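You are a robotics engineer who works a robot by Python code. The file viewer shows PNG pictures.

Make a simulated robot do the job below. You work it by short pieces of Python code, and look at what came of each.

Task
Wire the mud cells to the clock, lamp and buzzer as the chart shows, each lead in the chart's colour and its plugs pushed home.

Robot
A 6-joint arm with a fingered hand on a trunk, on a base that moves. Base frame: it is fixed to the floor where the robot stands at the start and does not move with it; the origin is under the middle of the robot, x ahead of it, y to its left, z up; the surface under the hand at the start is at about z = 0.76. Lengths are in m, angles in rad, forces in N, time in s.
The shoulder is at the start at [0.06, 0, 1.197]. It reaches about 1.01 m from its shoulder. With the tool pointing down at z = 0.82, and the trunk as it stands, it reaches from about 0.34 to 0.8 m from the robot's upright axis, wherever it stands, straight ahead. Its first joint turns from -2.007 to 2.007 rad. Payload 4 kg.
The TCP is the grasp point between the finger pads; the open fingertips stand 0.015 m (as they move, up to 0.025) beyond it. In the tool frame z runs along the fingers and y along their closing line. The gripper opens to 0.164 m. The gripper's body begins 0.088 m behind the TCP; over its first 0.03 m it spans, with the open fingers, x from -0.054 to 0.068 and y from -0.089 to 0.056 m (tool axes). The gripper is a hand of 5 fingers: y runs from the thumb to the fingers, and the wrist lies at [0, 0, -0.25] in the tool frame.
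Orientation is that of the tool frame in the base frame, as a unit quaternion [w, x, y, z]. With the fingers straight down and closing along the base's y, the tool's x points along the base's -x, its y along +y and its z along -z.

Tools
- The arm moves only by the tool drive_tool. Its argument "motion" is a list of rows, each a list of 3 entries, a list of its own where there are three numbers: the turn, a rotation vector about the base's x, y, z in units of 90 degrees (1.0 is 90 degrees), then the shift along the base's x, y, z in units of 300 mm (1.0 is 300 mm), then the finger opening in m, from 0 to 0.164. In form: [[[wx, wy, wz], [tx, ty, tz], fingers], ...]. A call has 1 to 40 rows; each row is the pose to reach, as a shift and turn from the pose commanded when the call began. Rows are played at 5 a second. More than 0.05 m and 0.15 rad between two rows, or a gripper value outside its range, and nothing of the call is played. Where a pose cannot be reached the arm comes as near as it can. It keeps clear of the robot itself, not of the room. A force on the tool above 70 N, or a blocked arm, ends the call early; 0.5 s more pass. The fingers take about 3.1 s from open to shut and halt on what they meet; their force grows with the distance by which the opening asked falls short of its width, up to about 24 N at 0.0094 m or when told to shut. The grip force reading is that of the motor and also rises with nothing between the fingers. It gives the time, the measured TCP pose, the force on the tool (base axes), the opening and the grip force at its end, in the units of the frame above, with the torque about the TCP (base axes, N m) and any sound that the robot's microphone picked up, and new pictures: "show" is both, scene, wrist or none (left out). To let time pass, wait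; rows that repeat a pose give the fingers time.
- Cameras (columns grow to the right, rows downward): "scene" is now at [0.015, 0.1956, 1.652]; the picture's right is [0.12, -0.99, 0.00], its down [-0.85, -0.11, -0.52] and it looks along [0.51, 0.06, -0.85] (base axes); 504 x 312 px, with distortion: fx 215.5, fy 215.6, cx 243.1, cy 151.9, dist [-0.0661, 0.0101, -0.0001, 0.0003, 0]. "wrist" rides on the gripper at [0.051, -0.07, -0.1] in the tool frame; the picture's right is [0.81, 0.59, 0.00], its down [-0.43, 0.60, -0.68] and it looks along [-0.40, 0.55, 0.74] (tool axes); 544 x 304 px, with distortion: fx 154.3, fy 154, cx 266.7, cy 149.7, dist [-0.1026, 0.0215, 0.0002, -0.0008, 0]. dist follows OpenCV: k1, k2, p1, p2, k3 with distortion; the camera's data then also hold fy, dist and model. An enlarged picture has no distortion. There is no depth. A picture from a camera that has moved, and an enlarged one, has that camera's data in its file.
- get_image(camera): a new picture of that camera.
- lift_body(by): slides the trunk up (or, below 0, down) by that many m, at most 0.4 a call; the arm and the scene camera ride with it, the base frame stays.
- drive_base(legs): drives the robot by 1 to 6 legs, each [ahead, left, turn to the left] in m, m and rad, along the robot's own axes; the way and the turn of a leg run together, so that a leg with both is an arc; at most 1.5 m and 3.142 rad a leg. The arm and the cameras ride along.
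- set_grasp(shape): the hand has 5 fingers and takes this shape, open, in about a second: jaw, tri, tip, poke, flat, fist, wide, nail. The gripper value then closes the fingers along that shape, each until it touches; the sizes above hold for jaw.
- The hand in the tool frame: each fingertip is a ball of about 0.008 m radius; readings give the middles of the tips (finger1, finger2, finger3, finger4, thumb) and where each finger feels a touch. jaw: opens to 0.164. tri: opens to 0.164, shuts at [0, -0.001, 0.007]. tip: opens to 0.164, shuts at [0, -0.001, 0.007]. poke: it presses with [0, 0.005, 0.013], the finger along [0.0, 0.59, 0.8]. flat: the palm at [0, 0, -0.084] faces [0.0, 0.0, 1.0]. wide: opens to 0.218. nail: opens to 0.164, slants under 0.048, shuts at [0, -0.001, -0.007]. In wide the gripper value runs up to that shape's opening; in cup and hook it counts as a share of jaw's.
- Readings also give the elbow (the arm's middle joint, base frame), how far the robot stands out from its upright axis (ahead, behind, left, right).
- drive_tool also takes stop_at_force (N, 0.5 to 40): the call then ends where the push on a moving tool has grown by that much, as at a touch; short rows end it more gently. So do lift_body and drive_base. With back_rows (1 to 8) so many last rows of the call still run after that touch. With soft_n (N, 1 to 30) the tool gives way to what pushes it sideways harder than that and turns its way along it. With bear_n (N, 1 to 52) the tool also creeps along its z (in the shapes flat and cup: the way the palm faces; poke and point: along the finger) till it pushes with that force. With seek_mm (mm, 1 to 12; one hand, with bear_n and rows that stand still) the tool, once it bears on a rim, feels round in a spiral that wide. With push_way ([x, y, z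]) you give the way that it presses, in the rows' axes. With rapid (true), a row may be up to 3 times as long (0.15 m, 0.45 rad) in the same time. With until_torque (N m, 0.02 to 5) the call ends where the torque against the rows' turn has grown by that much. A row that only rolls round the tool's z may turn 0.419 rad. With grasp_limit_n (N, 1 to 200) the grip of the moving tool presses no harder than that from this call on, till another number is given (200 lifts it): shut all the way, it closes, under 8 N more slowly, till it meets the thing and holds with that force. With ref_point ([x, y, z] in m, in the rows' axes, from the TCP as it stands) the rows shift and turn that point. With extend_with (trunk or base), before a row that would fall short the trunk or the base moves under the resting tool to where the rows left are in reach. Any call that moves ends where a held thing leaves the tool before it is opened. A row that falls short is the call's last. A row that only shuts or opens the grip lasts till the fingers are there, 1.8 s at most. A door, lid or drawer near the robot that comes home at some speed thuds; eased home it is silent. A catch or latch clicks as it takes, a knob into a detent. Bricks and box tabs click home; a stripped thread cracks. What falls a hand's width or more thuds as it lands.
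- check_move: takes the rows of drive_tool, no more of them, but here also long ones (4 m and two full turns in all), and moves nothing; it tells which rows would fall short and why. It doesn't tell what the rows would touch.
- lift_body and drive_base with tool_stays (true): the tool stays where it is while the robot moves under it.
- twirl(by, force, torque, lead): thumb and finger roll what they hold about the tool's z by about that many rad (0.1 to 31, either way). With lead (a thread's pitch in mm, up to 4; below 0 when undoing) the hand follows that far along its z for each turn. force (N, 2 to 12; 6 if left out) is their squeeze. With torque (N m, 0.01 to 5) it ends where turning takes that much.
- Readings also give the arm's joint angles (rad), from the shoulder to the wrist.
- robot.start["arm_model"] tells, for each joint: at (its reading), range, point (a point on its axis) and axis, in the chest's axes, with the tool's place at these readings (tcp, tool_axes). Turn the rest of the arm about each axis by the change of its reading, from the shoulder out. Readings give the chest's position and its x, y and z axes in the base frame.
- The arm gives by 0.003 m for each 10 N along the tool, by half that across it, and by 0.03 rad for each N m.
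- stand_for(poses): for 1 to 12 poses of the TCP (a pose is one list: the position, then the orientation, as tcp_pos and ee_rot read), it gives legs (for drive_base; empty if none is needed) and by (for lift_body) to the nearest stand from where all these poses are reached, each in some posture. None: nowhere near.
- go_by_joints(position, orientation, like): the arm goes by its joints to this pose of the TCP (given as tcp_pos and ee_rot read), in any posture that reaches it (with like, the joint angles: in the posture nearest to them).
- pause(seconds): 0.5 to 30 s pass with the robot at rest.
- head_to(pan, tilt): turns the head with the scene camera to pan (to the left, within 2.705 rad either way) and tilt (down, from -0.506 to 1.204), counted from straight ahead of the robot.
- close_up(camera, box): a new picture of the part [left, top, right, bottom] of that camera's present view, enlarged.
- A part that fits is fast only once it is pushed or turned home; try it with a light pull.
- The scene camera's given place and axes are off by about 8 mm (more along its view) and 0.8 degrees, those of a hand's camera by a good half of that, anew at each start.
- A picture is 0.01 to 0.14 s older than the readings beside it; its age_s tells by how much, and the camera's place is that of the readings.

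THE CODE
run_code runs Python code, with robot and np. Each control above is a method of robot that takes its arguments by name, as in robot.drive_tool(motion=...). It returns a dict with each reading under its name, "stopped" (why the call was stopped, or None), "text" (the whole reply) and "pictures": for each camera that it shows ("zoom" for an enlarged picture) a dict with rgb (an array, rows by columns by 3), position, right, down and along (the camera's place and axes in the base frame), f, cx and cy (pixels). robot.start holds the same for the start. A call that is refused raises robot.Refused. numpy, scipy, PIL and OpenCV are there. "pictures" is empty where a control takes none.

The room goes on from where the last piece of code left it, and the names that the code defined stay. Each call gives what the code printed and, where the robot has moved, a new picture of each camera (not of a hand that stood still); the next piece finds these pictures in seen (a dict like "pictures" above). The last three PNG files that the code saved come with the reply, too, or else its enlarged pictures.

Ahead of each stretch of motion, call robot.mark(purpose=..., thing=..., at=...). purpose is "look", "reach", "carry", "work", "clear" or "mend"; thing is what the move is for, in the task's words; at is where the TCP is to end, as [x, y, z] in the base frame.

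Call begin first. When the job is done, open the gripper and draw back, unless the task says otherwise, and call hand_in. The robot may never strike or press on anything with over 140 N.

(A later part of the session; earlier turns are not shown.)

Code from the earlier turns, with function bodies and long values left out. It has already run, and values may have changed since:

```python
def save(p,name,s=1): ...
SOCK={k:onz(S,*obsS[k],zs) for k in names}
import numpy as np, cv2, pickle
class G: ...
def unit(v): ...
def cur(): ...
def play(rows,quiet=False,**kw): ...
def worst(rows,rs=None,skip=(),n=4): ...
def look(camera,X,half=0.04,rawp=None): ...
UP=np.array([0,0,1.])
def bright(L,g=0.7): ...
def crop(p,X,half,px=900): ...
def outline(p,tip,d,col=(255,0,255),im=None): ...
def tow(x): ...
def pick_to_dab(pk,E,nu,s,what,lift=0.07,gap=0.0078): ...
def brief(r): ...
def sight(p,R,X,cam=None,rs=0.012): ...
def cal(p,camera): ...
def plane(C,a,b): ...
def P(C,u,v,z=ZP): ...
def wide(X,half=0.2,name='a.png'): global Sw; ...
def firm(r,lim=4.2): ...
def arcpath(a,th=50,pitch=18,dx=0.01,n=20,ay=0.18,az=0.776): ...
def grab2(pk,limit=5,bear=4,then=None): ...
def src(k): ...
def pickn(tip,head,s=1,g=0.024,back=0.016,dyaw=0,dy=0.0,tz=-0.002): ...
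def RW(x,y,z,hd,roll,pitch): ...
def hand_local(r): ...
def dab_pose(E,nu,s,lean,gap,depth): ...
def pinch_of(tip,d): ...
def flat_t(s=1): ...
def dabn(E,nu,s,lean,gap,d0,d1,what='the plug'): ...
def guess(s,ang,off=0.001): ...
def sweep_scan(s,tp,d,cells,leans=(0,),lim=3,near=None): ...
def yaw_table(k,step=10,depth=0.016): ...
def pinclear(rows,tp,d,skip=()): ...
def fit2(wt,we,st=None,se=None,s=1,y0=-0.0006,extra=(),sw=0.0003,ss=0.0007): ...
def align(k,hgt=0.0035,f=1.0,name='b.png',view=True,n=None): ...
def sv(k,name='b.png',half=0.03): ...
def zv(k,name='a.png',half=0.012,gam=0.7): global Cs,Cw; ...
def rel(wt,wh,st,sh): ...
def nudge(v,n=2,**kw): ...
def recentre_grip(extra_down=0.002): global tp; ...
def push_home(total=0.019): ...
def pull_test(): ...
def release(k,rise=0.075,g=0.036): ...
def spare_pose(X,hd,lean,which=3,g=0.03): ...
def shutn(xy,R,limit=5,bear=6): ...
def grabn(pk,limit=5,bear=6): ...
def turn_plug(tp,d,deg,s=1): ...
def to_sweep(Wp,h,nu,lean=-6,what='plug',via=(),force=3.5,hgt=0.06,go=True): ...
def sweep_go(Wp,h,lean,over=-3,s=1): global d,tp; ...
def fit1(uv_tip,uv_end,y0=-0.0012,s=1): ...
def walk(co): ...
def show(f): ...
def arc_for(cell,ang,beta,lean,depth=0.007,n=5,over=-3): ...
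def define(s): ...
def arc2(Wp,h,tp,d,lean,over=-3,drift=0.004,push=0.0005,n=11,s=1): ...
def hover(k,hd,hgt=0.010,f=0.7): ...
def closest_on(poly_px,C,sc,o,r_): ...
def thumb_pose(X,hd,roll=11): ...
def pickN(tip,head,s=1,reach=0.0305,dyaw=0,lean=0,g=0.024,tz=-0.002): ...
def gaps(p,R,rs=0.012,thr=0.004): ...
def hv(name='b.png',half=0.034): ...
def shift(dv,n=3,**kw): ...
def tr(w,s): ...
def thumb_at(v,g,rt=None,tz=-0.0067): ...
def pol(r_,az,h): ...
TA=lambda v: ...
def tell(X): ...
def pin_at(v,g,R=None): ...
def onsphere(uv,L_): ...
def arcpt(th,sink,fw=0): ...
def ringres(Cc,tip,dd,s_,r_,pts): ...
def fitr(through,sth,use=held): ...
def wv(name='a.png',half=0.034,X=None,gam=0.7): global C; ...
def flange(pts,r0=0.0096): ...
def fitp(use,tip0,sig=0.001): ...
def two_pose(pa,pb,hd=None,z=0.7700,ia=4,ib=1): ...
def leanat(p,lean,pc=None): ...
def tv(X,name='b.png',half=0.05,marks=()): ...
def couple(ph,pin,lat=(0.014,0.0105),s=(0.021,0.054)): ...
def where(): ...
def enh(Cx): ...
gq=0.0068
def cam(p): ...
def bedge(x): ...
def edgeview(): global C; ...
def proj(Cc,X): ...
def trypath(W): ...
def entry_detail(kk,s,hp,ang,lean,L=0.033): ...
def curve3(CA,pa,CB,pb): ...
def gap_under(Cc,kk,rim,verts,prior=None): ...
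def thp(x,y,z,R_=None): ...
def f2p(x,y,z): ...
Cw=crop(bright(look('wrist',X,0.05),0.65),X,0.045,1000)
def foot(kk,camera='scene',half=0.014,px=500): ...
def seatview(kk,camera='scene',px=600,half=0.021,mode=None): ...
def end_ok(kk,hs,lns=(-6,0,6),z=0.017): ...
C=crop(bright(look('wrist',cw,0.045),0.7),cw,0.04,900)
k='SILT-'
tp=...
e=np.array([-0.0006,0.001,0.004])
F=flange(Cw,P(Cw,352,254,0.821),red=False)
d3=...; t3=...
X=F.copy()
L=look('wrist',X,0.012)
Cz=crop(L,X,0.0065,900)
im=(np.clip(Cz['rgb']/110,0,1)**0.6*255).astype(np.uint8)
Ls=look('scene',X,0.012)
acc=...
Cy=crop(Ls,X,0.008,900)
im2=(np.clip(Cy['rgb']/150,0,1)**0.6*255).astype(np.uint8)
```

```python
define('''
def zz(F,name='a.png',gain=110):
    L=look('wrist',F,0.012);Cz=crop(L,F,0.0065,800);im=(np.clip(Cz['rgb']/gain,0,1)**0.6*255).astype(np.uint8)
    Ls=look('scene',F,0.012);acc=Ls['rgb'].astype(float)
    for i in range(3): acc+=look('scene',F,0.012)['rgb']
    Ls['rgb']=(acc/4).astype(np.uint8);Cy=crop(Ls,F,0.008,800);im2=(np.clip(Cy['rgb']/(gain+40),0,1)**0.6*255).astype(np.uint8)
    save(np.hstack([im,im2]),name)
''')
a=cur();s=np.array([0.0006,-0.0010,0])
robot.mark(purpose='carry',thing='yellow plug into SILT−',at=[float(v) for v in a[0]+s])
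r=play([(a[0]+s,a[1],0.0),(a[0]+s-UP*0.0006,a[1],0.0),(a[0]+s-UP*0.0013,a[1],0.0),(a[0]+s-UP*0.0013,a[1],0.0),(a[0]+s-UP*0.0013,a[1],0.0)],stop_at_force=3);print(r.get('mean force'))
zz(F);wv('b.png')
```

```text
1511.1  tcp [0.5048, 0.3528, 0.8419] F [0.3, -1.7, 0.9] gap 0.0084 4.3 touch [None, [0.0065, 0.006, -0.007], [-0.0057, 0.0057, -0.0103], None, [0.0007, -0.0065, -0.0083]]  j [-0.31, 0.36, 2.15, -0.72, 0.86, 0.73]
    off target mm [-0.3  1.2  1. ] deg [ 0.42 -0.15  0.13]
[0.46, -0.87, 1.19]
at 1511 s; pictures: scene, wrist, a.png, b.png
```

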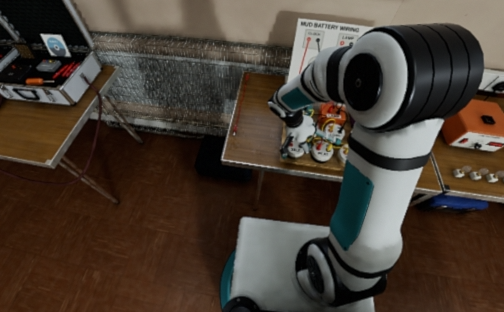

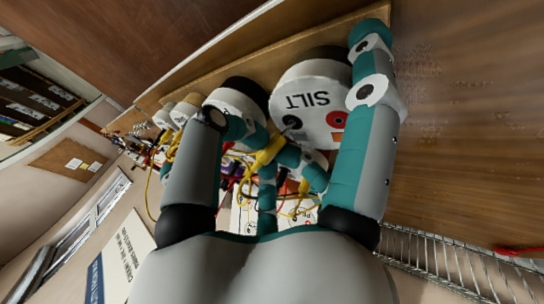

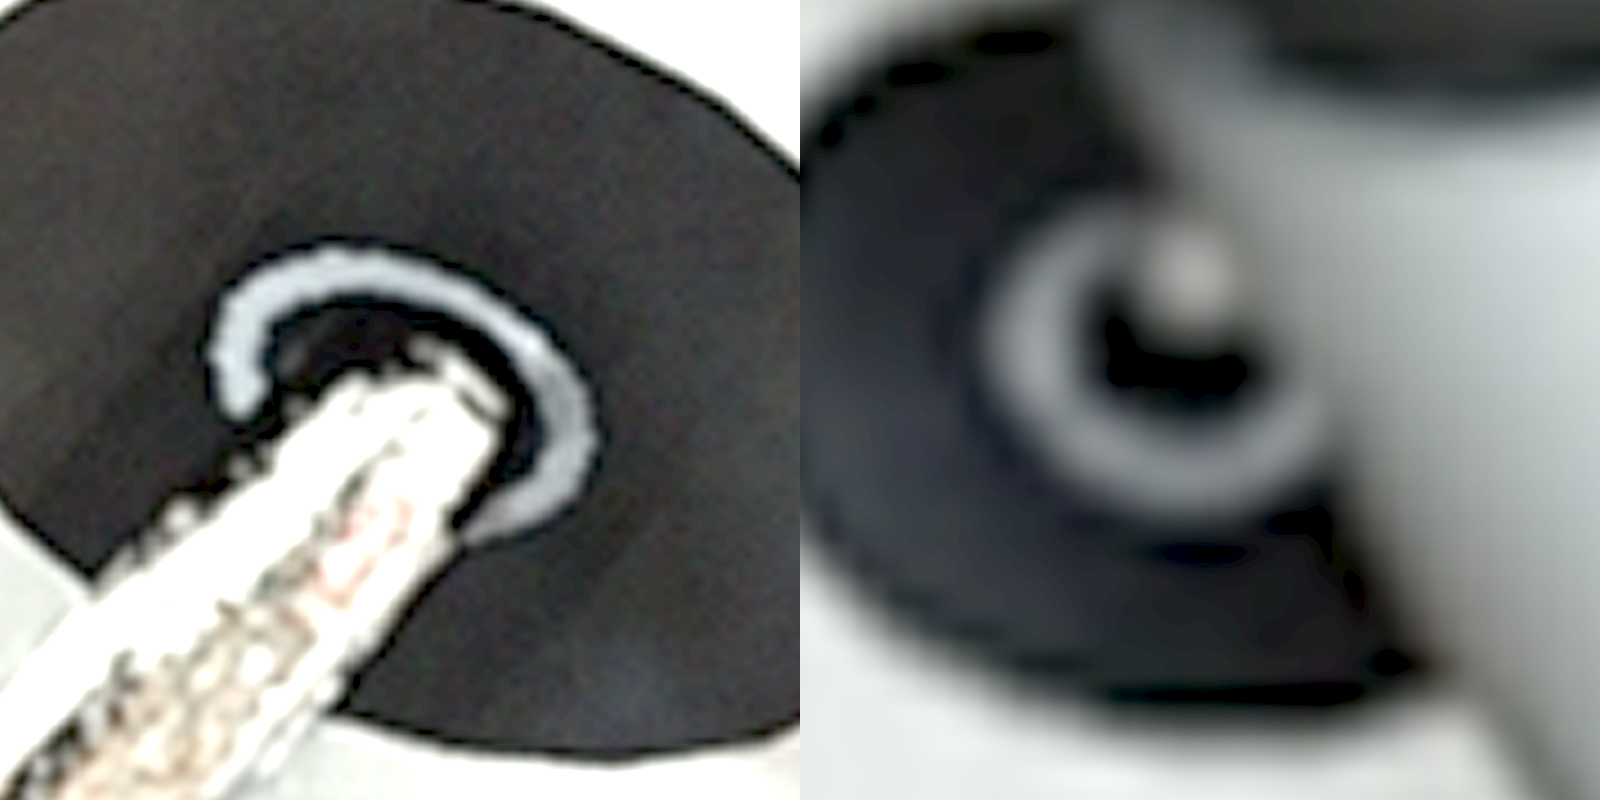

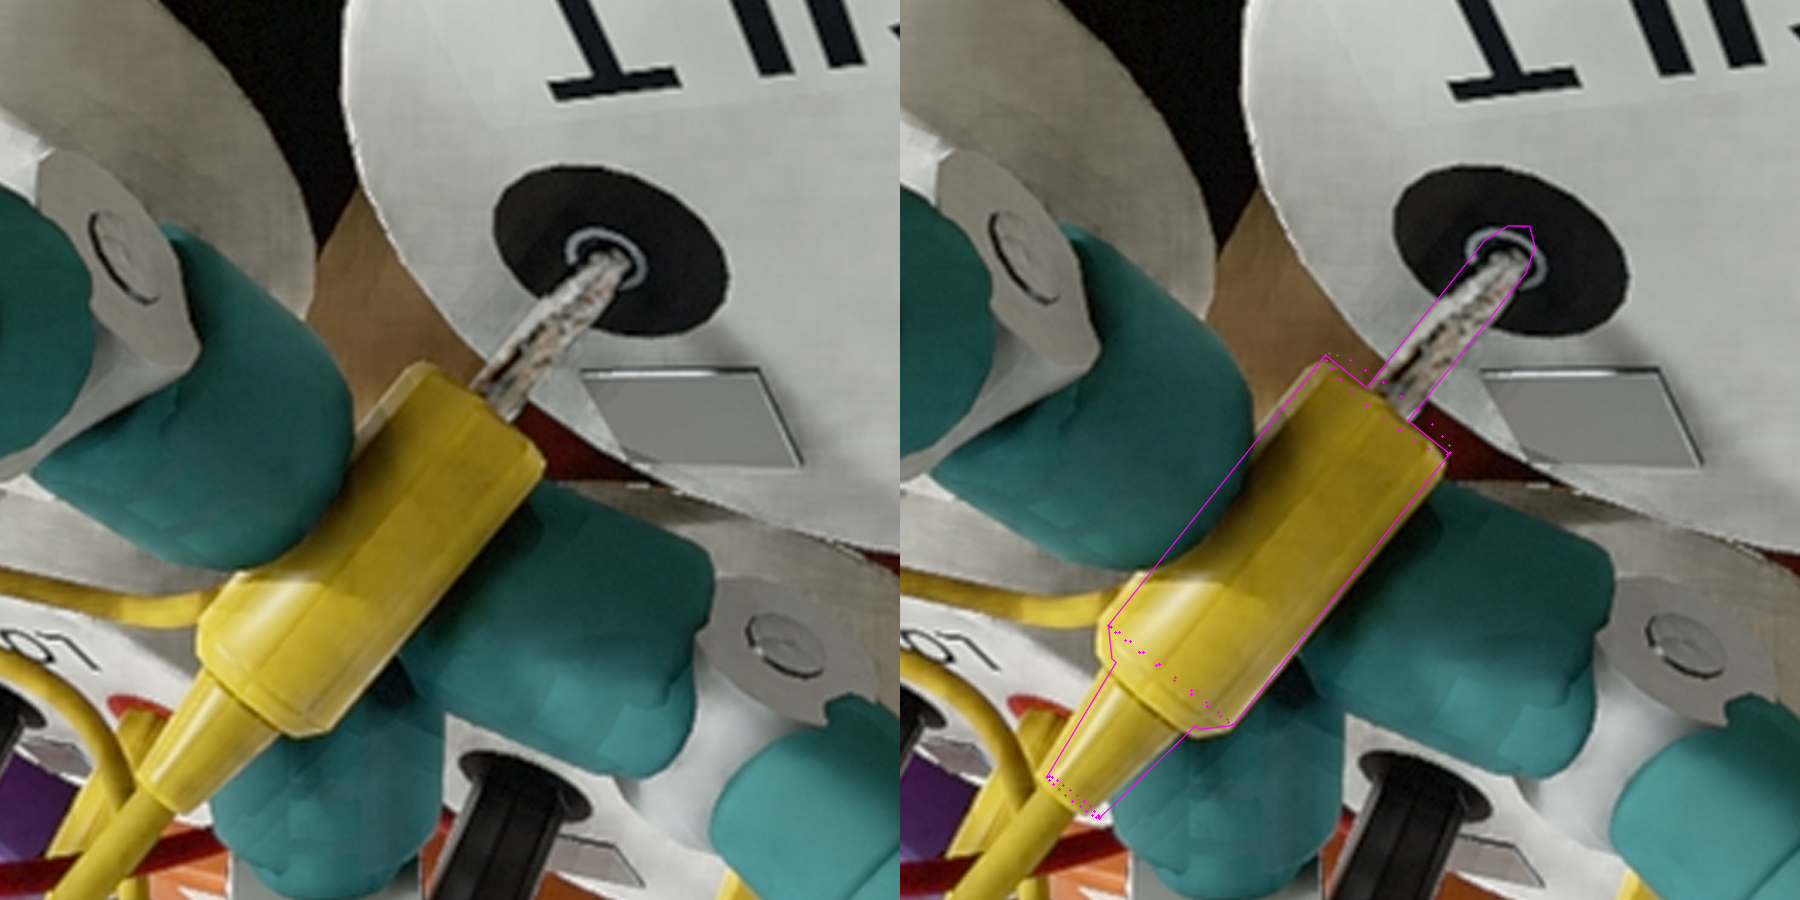

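```python
tp,d=t3,d3
stand3(82,z1=-0.0046,dg=0.0014,gam=0.6)
```

```text
0.007 [(10.7, 'board', 'spare0', 0), (13.0, 'SILT', 'fin1', 0), (23.1, 'table', 'spare0', 0)]
1513.0  tcp [0.5034, 0.3623, 0.8423] F [0.9, -1.1, 0.7] gap 0.0076 1.2 touch [None, [0.0049, 0.007, -0.0067], None, None, [0.002, -0.006, -0.0091]]  j [-0.33, 0.36, 2.15, -0.71, 0.87, 0.74]
    off target mm [0.9 0.8 1.2] deg [ 0.42 -0.15  0.13]
    [1.27, -0.51, 0.59] [[0.1045, -0.0342, -0.0043], [0.007, 0.012, -0.007], [-0.0062, 0.0092, -0.0072], [-0.1037, -0.0334, -0.0031], [0.0003, -0.0104, -0.007]]
at 1513 s; pictures: scene, wrist, a.png
```

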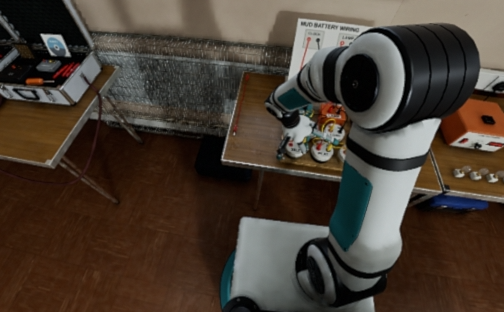

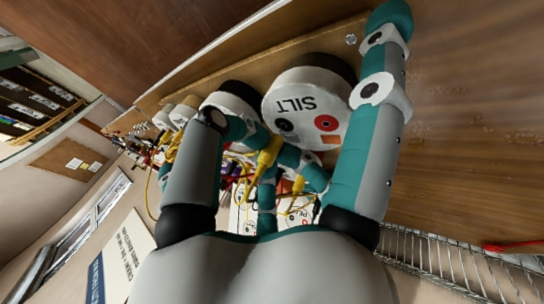

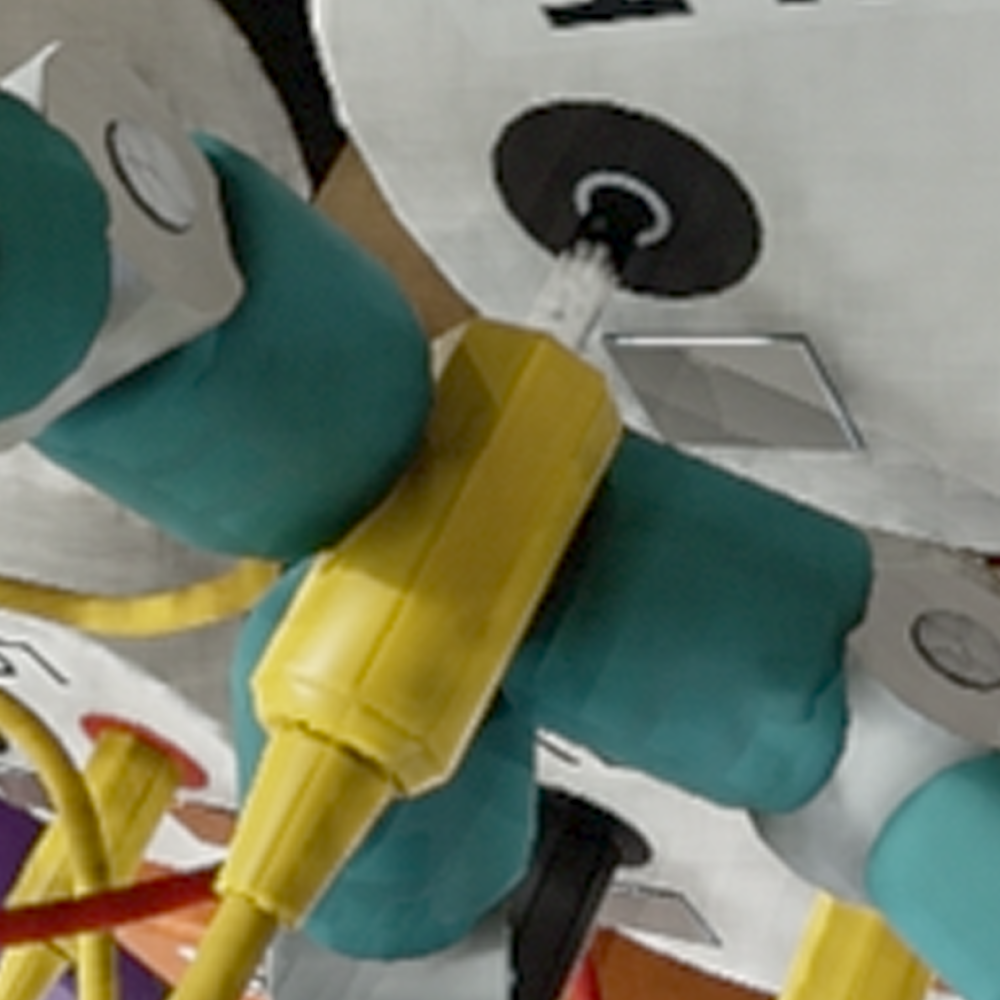

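```python
Hh=flange(C,P(C,622,210,0.821),red=False)
rg={'bot':[(622,428),(480,320)],'sh':[(251,682),(446,778)],'bb':[(268,730),(394,794)],'be':[(217,884),(294,924)]}
for c0 in ((0.002,-0.001,-0.009),(0.0035,0.0,-0.008)):
    pa_,ax=fitT(rg,depth=0.004,c0=c0);q,s_=where()
X=Hh+UP*0.04;Cs2=crop(bright(look('scene',X,0.04),0.7),X,0.035,1000)
save(np.hstack([outline(C,pa_,-ax),outline(Cs2,pa_-np.array([-0.0014,-0.0005,0]),-ax)]),'b.png')
```

```text
flange 122 [-0.5  -0.68  0.38] rms 0.047
depth 4.2 lean 7.5 toward -57.0 axis [ 0.071 -0.109  0.992] rms 0.86 [ 0.3  1.4  1.5  1.5  0.3  0.4  0.5  0.6 -1.5  0.5  0.2  0.1 -0.3 -0.2] pinch [ 1.6 -4.  27.6]
axis at the tips (tool) [ 4.  -0.8 -7.8] reach 30.0
depth 4.2 lean 7.8 toward -57.0 axis [ 0.074 -0.113  0.991] rms 0.81 [ 0.1  1.6  1.6  1.4  0.4  0.3  0.6  0.6 -0.2 -1.  -0.1  0.1 -0.1 -0.1] pinch [ 2.5 -3.1 26. ]
axis at the tips (tool) [ 3.9 -0.6 -7.8] reach 30.1
at 1513 s; pictures: b.png
```

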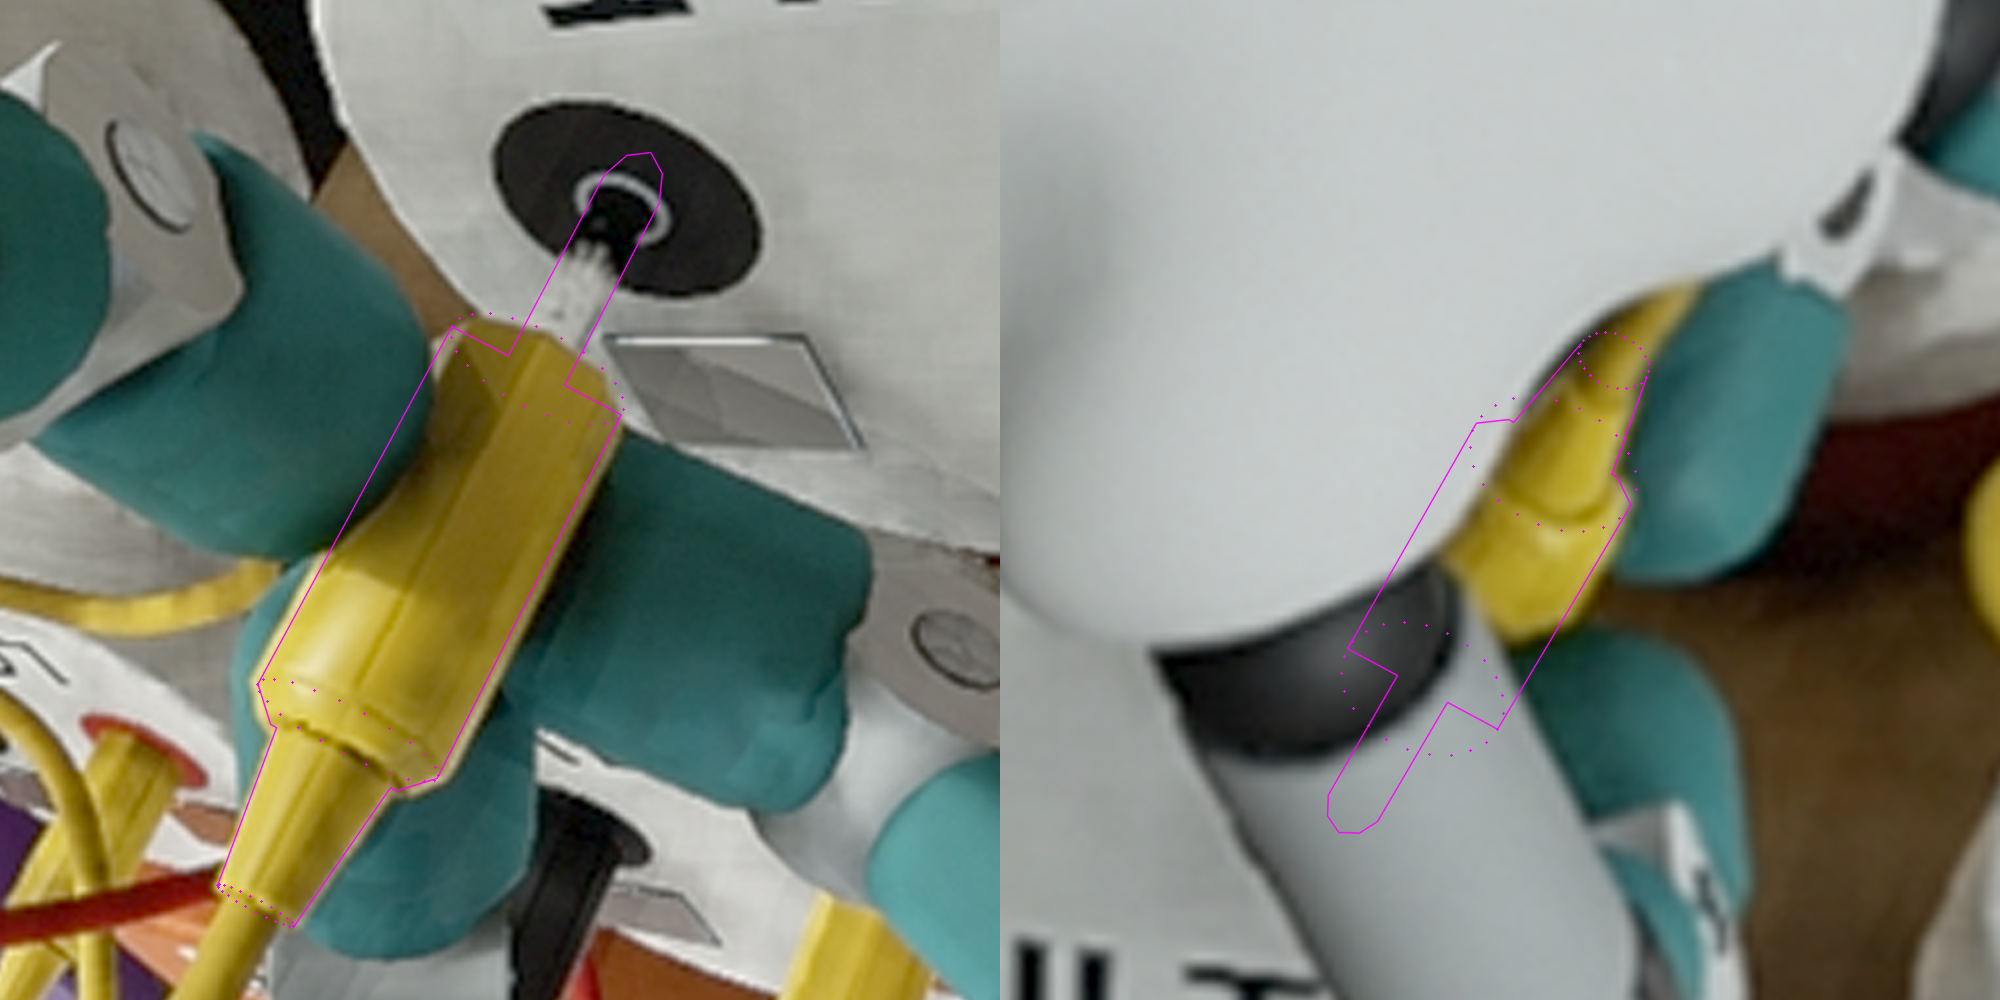

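```python
a=cur();sd=np.array([-0.0013,0.0028,0])
robot.mark(purpose='work',thing='push the plug into SILT−',at=[float(v) for v in a[0]+sd-UP*0.007])
rows=[(a[0]+sd*0.5-UP*0.0008,a[1],gq),(a[0]+sd*0.9-UP*0.002,a[1],gq),(a[0]+sd-UP*0.003,a[1],gq),(a[0]+sd-UP*0.003,a[1],0.0)]+[(a[0]+sd-UP*z_,a[1],0.0) for z_ in (0.0045,0.006,0.0075,0.0075,0.0075)]
G.spare='now';print(worst(rows,rs=0.013)[:3])
r=play(rows,stop_at_force=7,grasp_limit_n=7);print(r.get('mean force'),G.tips.round(4).tolist());big(0.6)
```

```text
[(2.8, 'board', 'spare0', 6), (5.6, 'SILT', 'fin1', 6), (12.9, 'plug PEAT-', 'spare3', 6)]
1515.5  tcp [0.5035, 0.3641, 0.8358] F [-0.3, -1.9, 2.0] gap 0.0078 6.9 touch [None, [0.0046, 0.0067, -0.0066], [-0.0011, 0.0072, -0.0099], None, [0.0034, -0.0051, -0.0063]]  j [-0.34, 0.38, 2.15, -0.72, 0.86, 0.76]
    off target mm [ 2.3 -0.2  2.2] deg [ 0.26 -0.16  0.12]
[0.49, -1.52, 2.28] [[0.0964, -0.0311, 0.0019], [0.0062, 0.0124, -0.0069], [-0.007, 0.0086, -0.0091], [-0.0889, -0.0291, 0.0055], [0.0002, -0.0095, -0.0082]]
at 1515 s; pictures: scene, wrist, a.png
```

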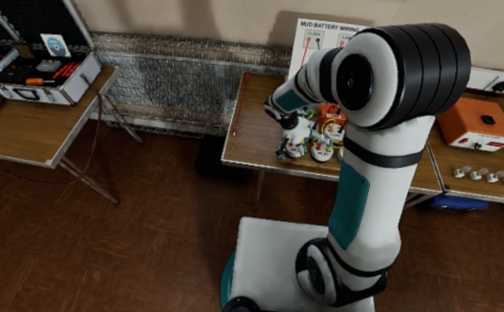

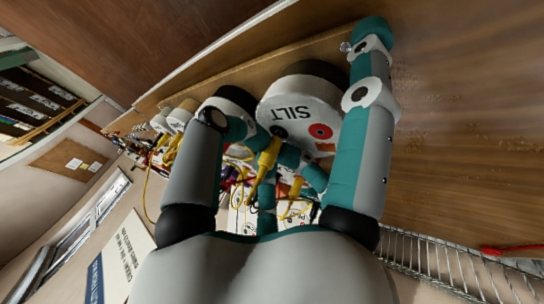

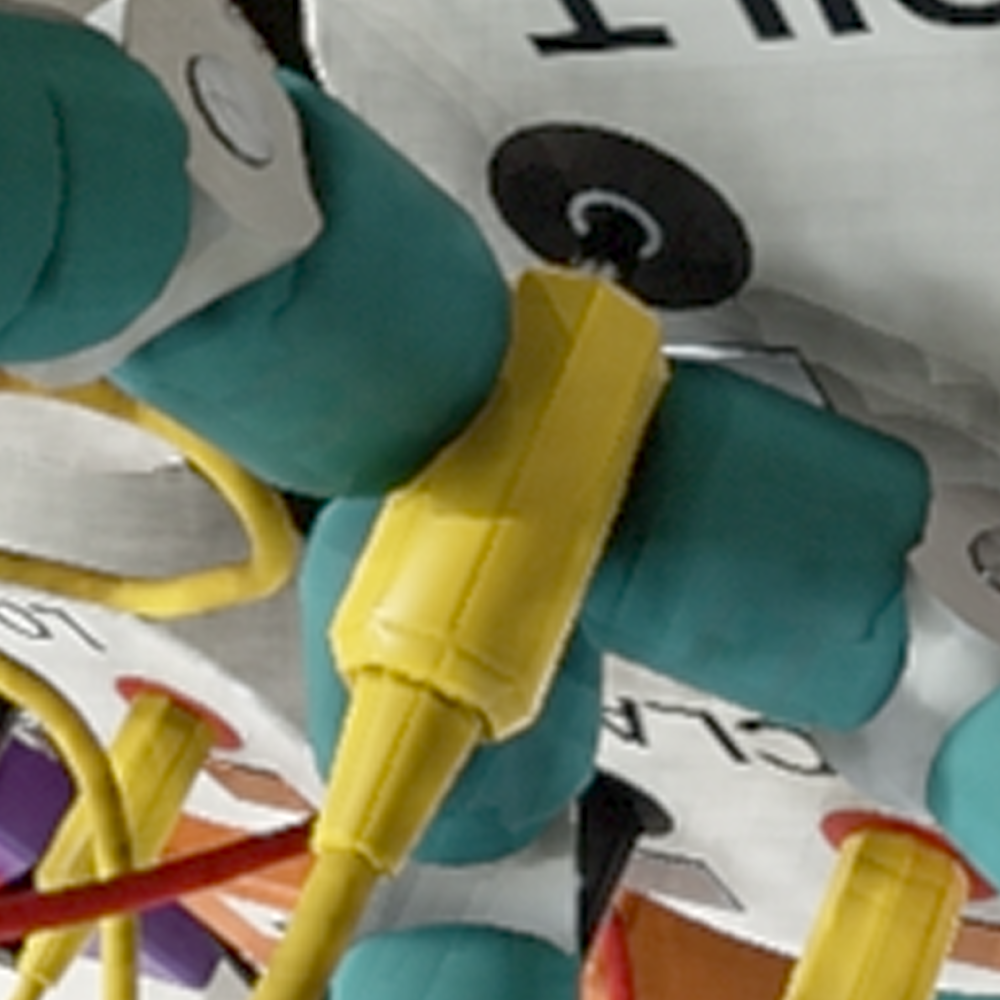

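```python
Hh=flange(C,P(C,615,226,0.821),red=False)
rg={'bot':[(668,368),(524,270),(600,280)],'sh':[(329,636),(530,722)],'bb':[(352,680),(484,738)],'be':[(311,846),(394,874)]}
pa_,ax=fitT(rg,depth=0.008,c0=(0.0035,0,-0.008));q,s_=where()
for hd in (64,70,84,90): upright2(hd,27.5,4,g=0.024,n=7,go=False)
wide(SOCK[k]+np.array([0.03,-0.04,0.03]),0.11,'a.png')
```

```text
flange 92 [ 0.54 -1.83  1.36] rms 0.057
depth 10.0 lean 4.1 toward 9.0 axis [0.07  0.011 0.997] rms 0.91 [-0.   0.5  2.   1.6  1.9  0.1  0.7  0.6  0.1 -0.7 -0.5  0.1  0.5 -0.2  0.2] pinch [ 1.6 -0.2 18.5]
axis at the tips (tool) [ 4.2 -0.3 -7.8] reach 28.0
   from [ 1.  -3.4 19.9] [(7.6, 'SILT', 'fin1', 0), (19.3, 'plug PEAT+', 'fin2', 6), (22.1, 'board', 'spare0', 0)] [(4.1, 'SILT', 'fin1', 0), (11.2, 'board', 'spare0', 0)]
   from [ 1.  -3.4 19.9] [(7.5, 'SILT', 'fin1', 0), (21.6, 'board', 'spare0', 0), (23.4, 'table', 'spare0', 0)] [(4.1, 'SILT', 'fin1', 0), (11.2, 'board', 'spare0', 0)]
   from [ 1.  -3.4 19.9] [(7.3, 'SILT', 'fin1', 0), (19.5, 'plug PEAT-', 'spare3', 2), (20.6, 'board', 'spare0', 0)] [(4.1, 'SILT', 'fin1', 0), (11.2, 'board', 'spare0', 0)]
   from [ 1.  -3.4 19.9] [(7.2, 'SILT', 'fin1', 0), (12.4, 'plug PEAT-', 'spare3', 6), (20.1, 'board', 'spare0', 0)] [(4.1, 'SILT', 'fin1', 0), (11.2, 'board', 'spare0', 0)]
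at 1515 s; pictures: b.png, a.png
```

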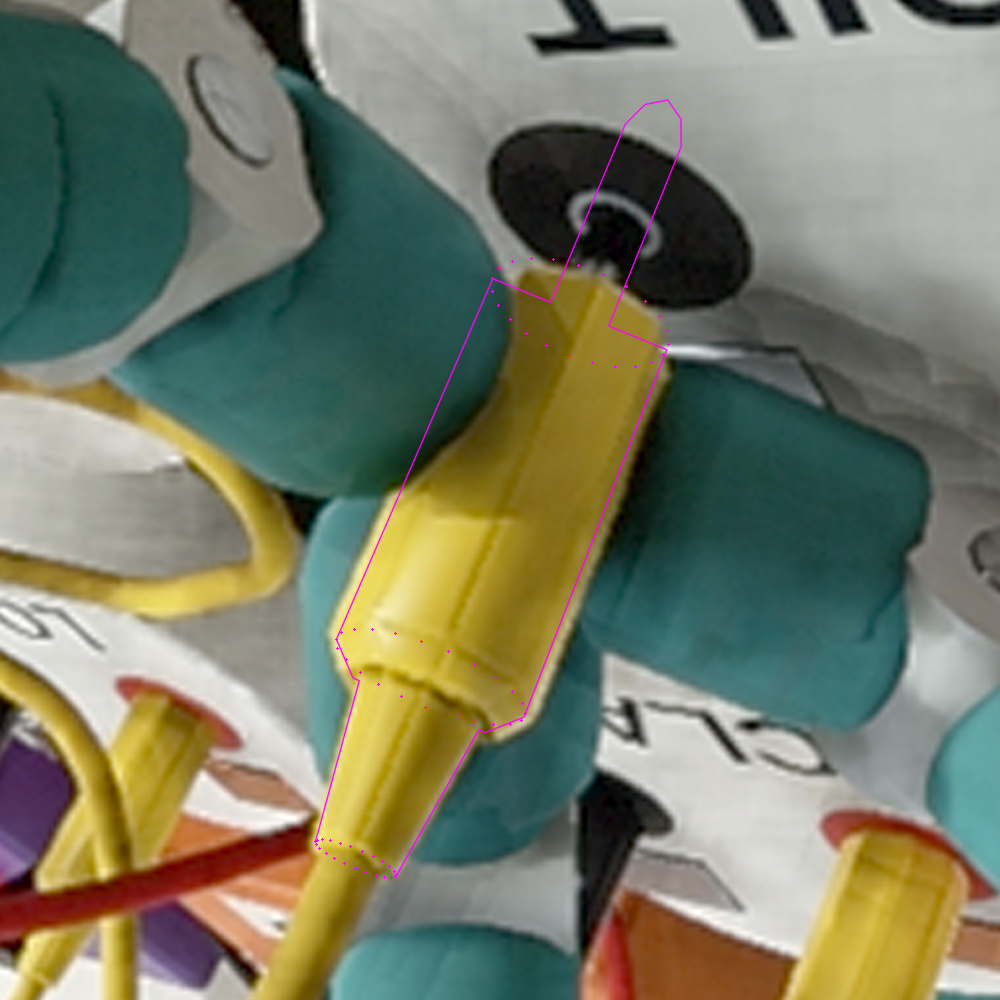

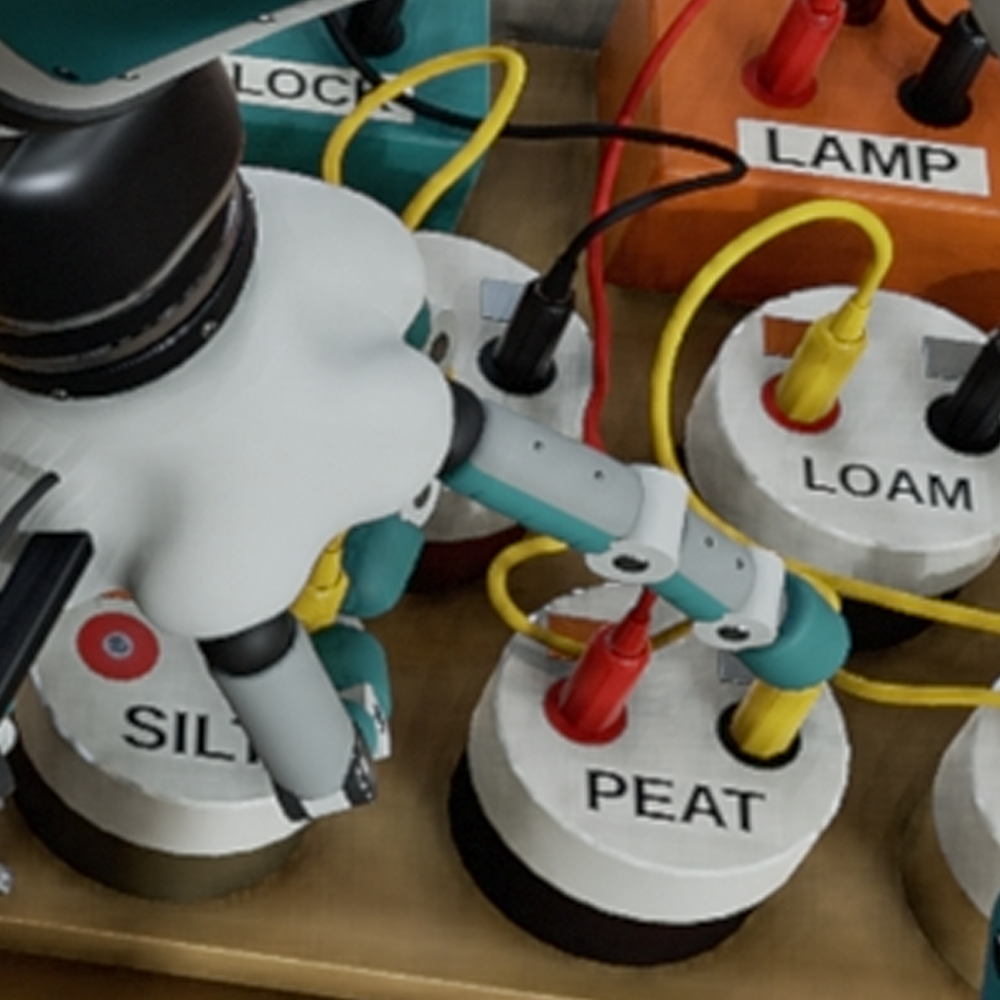

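```python
ax=unit(np.array([0.03,-0.02,1]))
upright2(69,27.5,3,g=0.024,n=7);big(0.6)
```

```text
from [ 1.  -3.4 19.9] [(7.6, 'SILT', 'tip1', 0), (21.7, 'plug PEAT+', 'fin2', 6), (21.8, 'board', 'spare0', 0)] [(4.1, 'SILT', 'fin1', 0), (11.2, 'board', 'spare0', 0)]
1518.2  tcp [0.5019, 0.3697, 0.842] F [-0.7, 1.1, 0.7] gap 0.0237 0.0 touch None  j [-0.08, 0.28, 2.15, -0.07, 0.72, 0.5]
    off target mm [ 1.6 -0.5  1.9] deg [ 0.12 -0.41  0.23]
at 1519 s; pictures: scene, wrist, a.png
```

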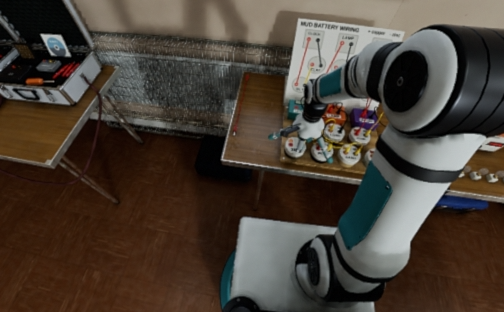

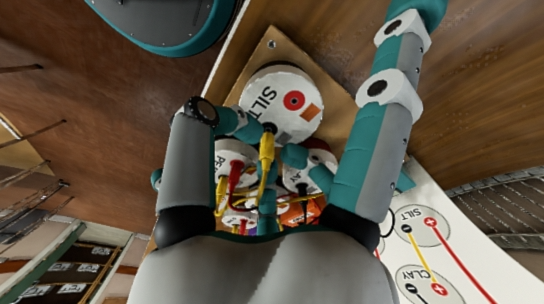

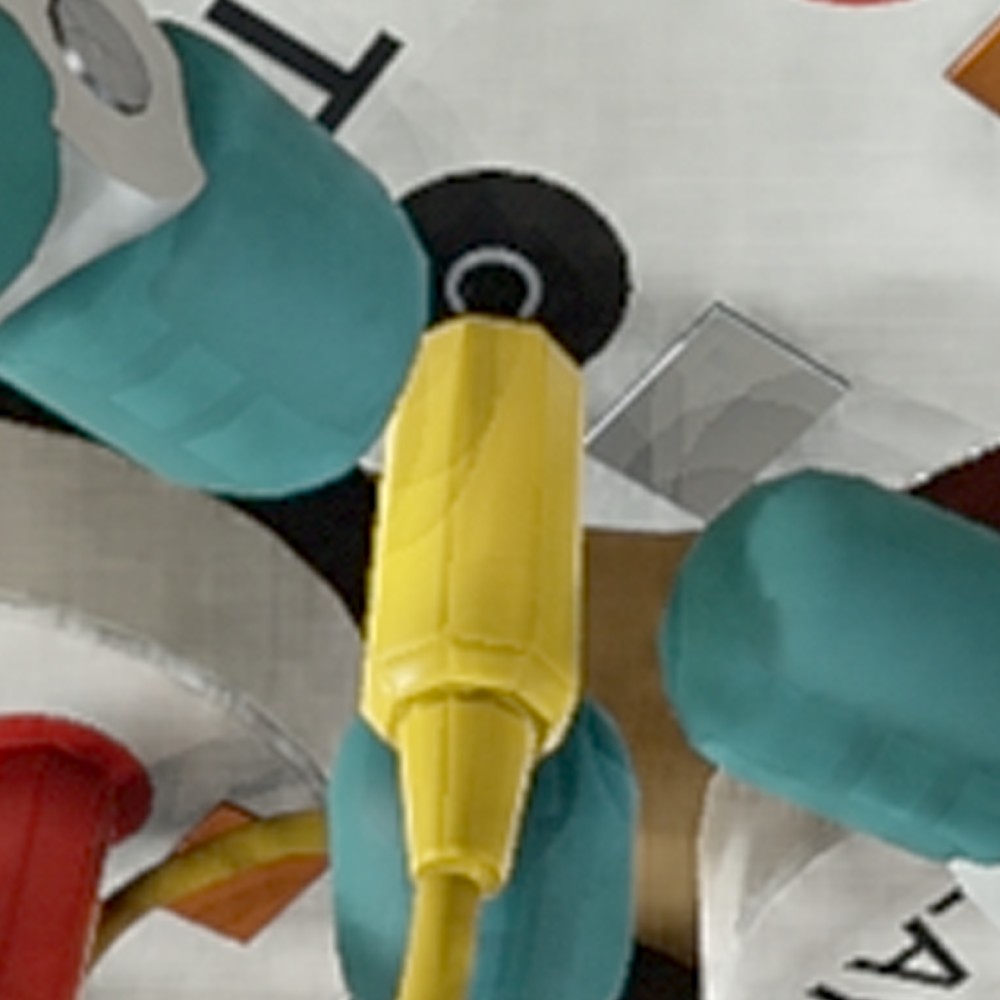

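```python
rg={'bot':[(580,372),(470,316)],'sh':[(361,690),(582,690)],'bb':[(396,730),(538,740)],'be':[(412,874),(502,882)]}
pa_,ax=fitH(rg,rim=[(404,200),(450,176),(505,168),(570,190),(620,245),(628,300),(590,362)],depth=0.009)
q,s_=where()
```

```text
hole [ 0.2 -2.1 -0. ] [-0.2 -0.   0.2  0.  -0.1 -0.1  0.1]
depth 8.4 lean 6.3 toward -61.0 axis [ 0.054 -0.096  0.994] rms 0.66
axis at the tips (tool) [-1.6  0.6 -7.8] reach 37.5
at 1519 s; pictures: b.png
```

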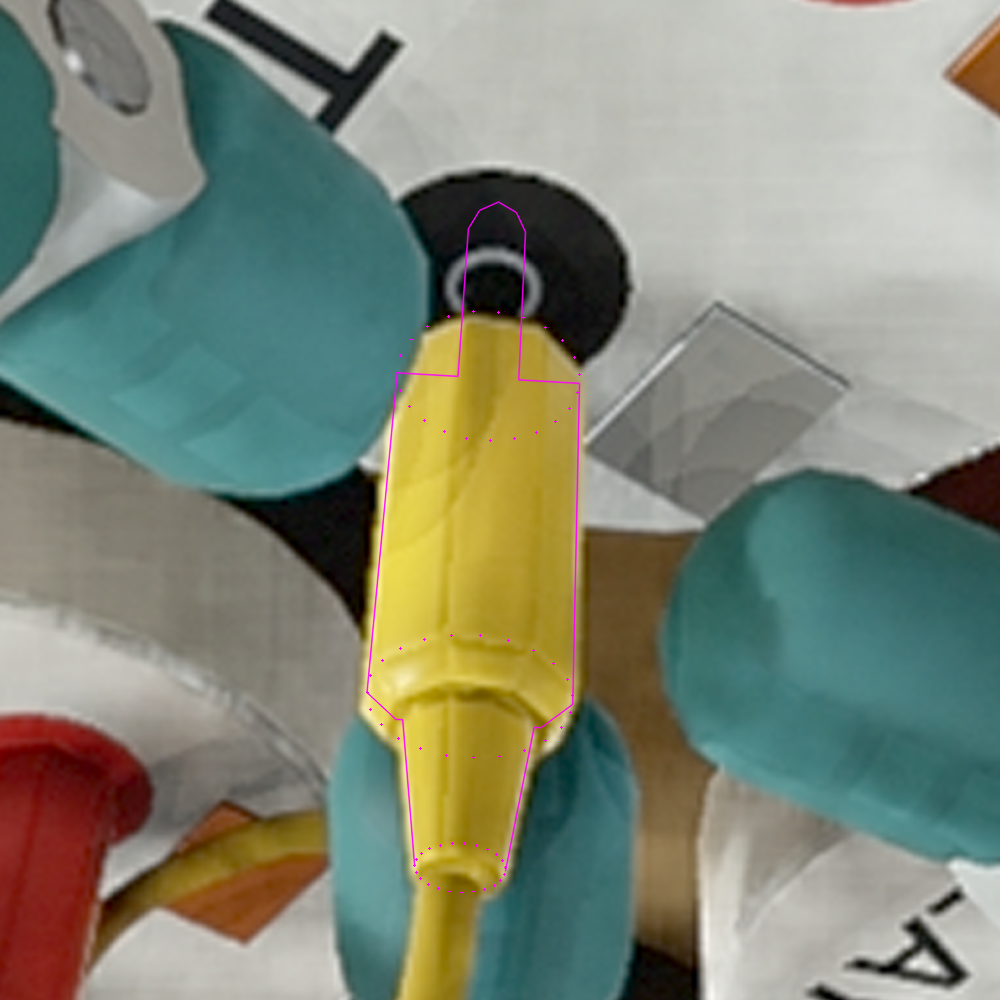

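```python
finish2(-0.0005)
```

```text
axis at the tips (tool) [-1.6  0.6 -7.8] reach 37.5
1521.2  tcp [0.5011, 0.3686, 0.8389] F [-0.7, 2.3, 0.2] gap 0.0066 8.5 touch [None, [0.0032, 0.0059, -0.0066], [-0.0019, 0.0055, -0.008], None, [-0.0002, -0.007, -0.0048]]  j [-0.08, 0.29, 2.15, -0.07, 0.72, 0.49]
    off target mm [-0.1  0.4 -0.7] deg [ 0.12 -0.41  0.3 ]
   to the axis [-1.4  2.7  0. ]
1522.5  tcp [0.5025, 0.3716, 0.8394] F [-0.3, 0.3, 3.7] gap 0.0067 7.7 touch [None, [0.0026, 0.006, -0.0069], [-0.0037, 0.005, -0.008], None, [-0.0001, -0.0058, -0.0061]]  j [-0.09, 0.29, 2.15, -0.07, 0.72, 0.5]
    off target mm [2.7 0.7 2.8] deg [ 0.09 -0.57  0.24]
    True [[0.0068, 0.0097, -0.0062], [-0.007, 0.009, -0.0076], [0.0, -0.0123, -0.0074]]
1524.2  tcp [0.5011, 0.3707, 0.8309] F [-1.2, 0.7, 13.7] gap 0.0071 19.8 touch [None, [0.0036, 0.006, -0.0044], [-0.0014, 0.0069, -0.0056], None, [0.0, -0.0057, -0.0032]] HEARD snap j [-0.09, 0.3, 2.15, -0.07, 0.7, 0.5]
    off target mm [ 1.3 -0.2  6.5] deg [ 0.07 -0.73  0.24]
   tips over the socket [ 1.2 17.7 17.9 12.4 17.1] None
   heard snap
at 1524 s; pictures: scene, wrist, a.png
```

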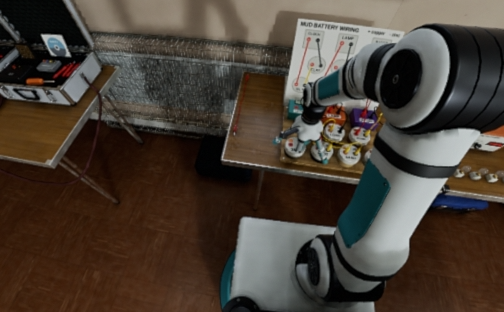

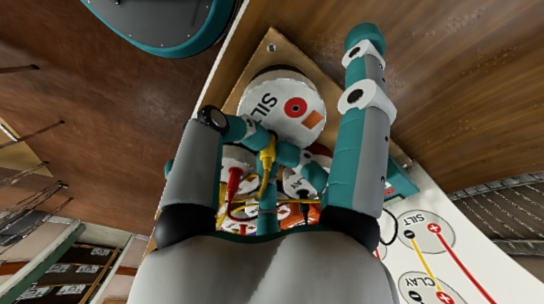

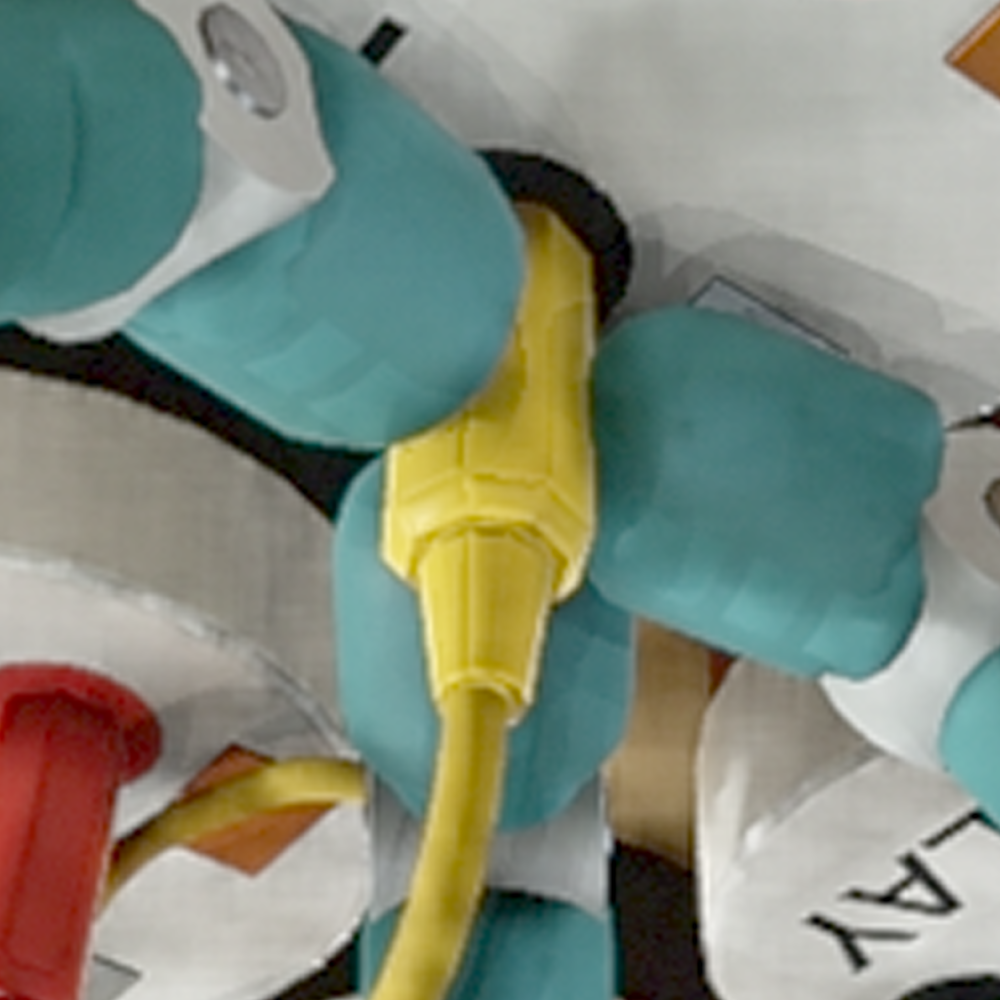

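```python
z_home=cur()[0][2]
pull3(want=0.8,first=0.5)
r=reseat(cur()[0][2]-z_home); print(G.p,G.r['touch']); big(0.5)
X=tow(np.array([-0.01,0.02,-0.02]));Cq=crop(bright(look('wrist',X,0.10),0.6),X,0.09,1000);save(Cq['rgb'],'b.png')
```

```text
pull (up, Fz, rose) [(6.8, 0.1, -0.7), (7.8, 0.1, -0.3), (8.8, -0.2, 1.8), (9.9, -0.8, 1.5)] None
   reseat [-2.6, 1.18, 10.15] None
[0.5011 0.3708 0.8309] [None, [0.0035, 0.0061, -0.0043], [-0.0031, 0.0049, -0.0061], None, [0.0, -0.0067, -0.0039]]
at 1529 s; pictures: scene, wrist, a.png, b.png
```

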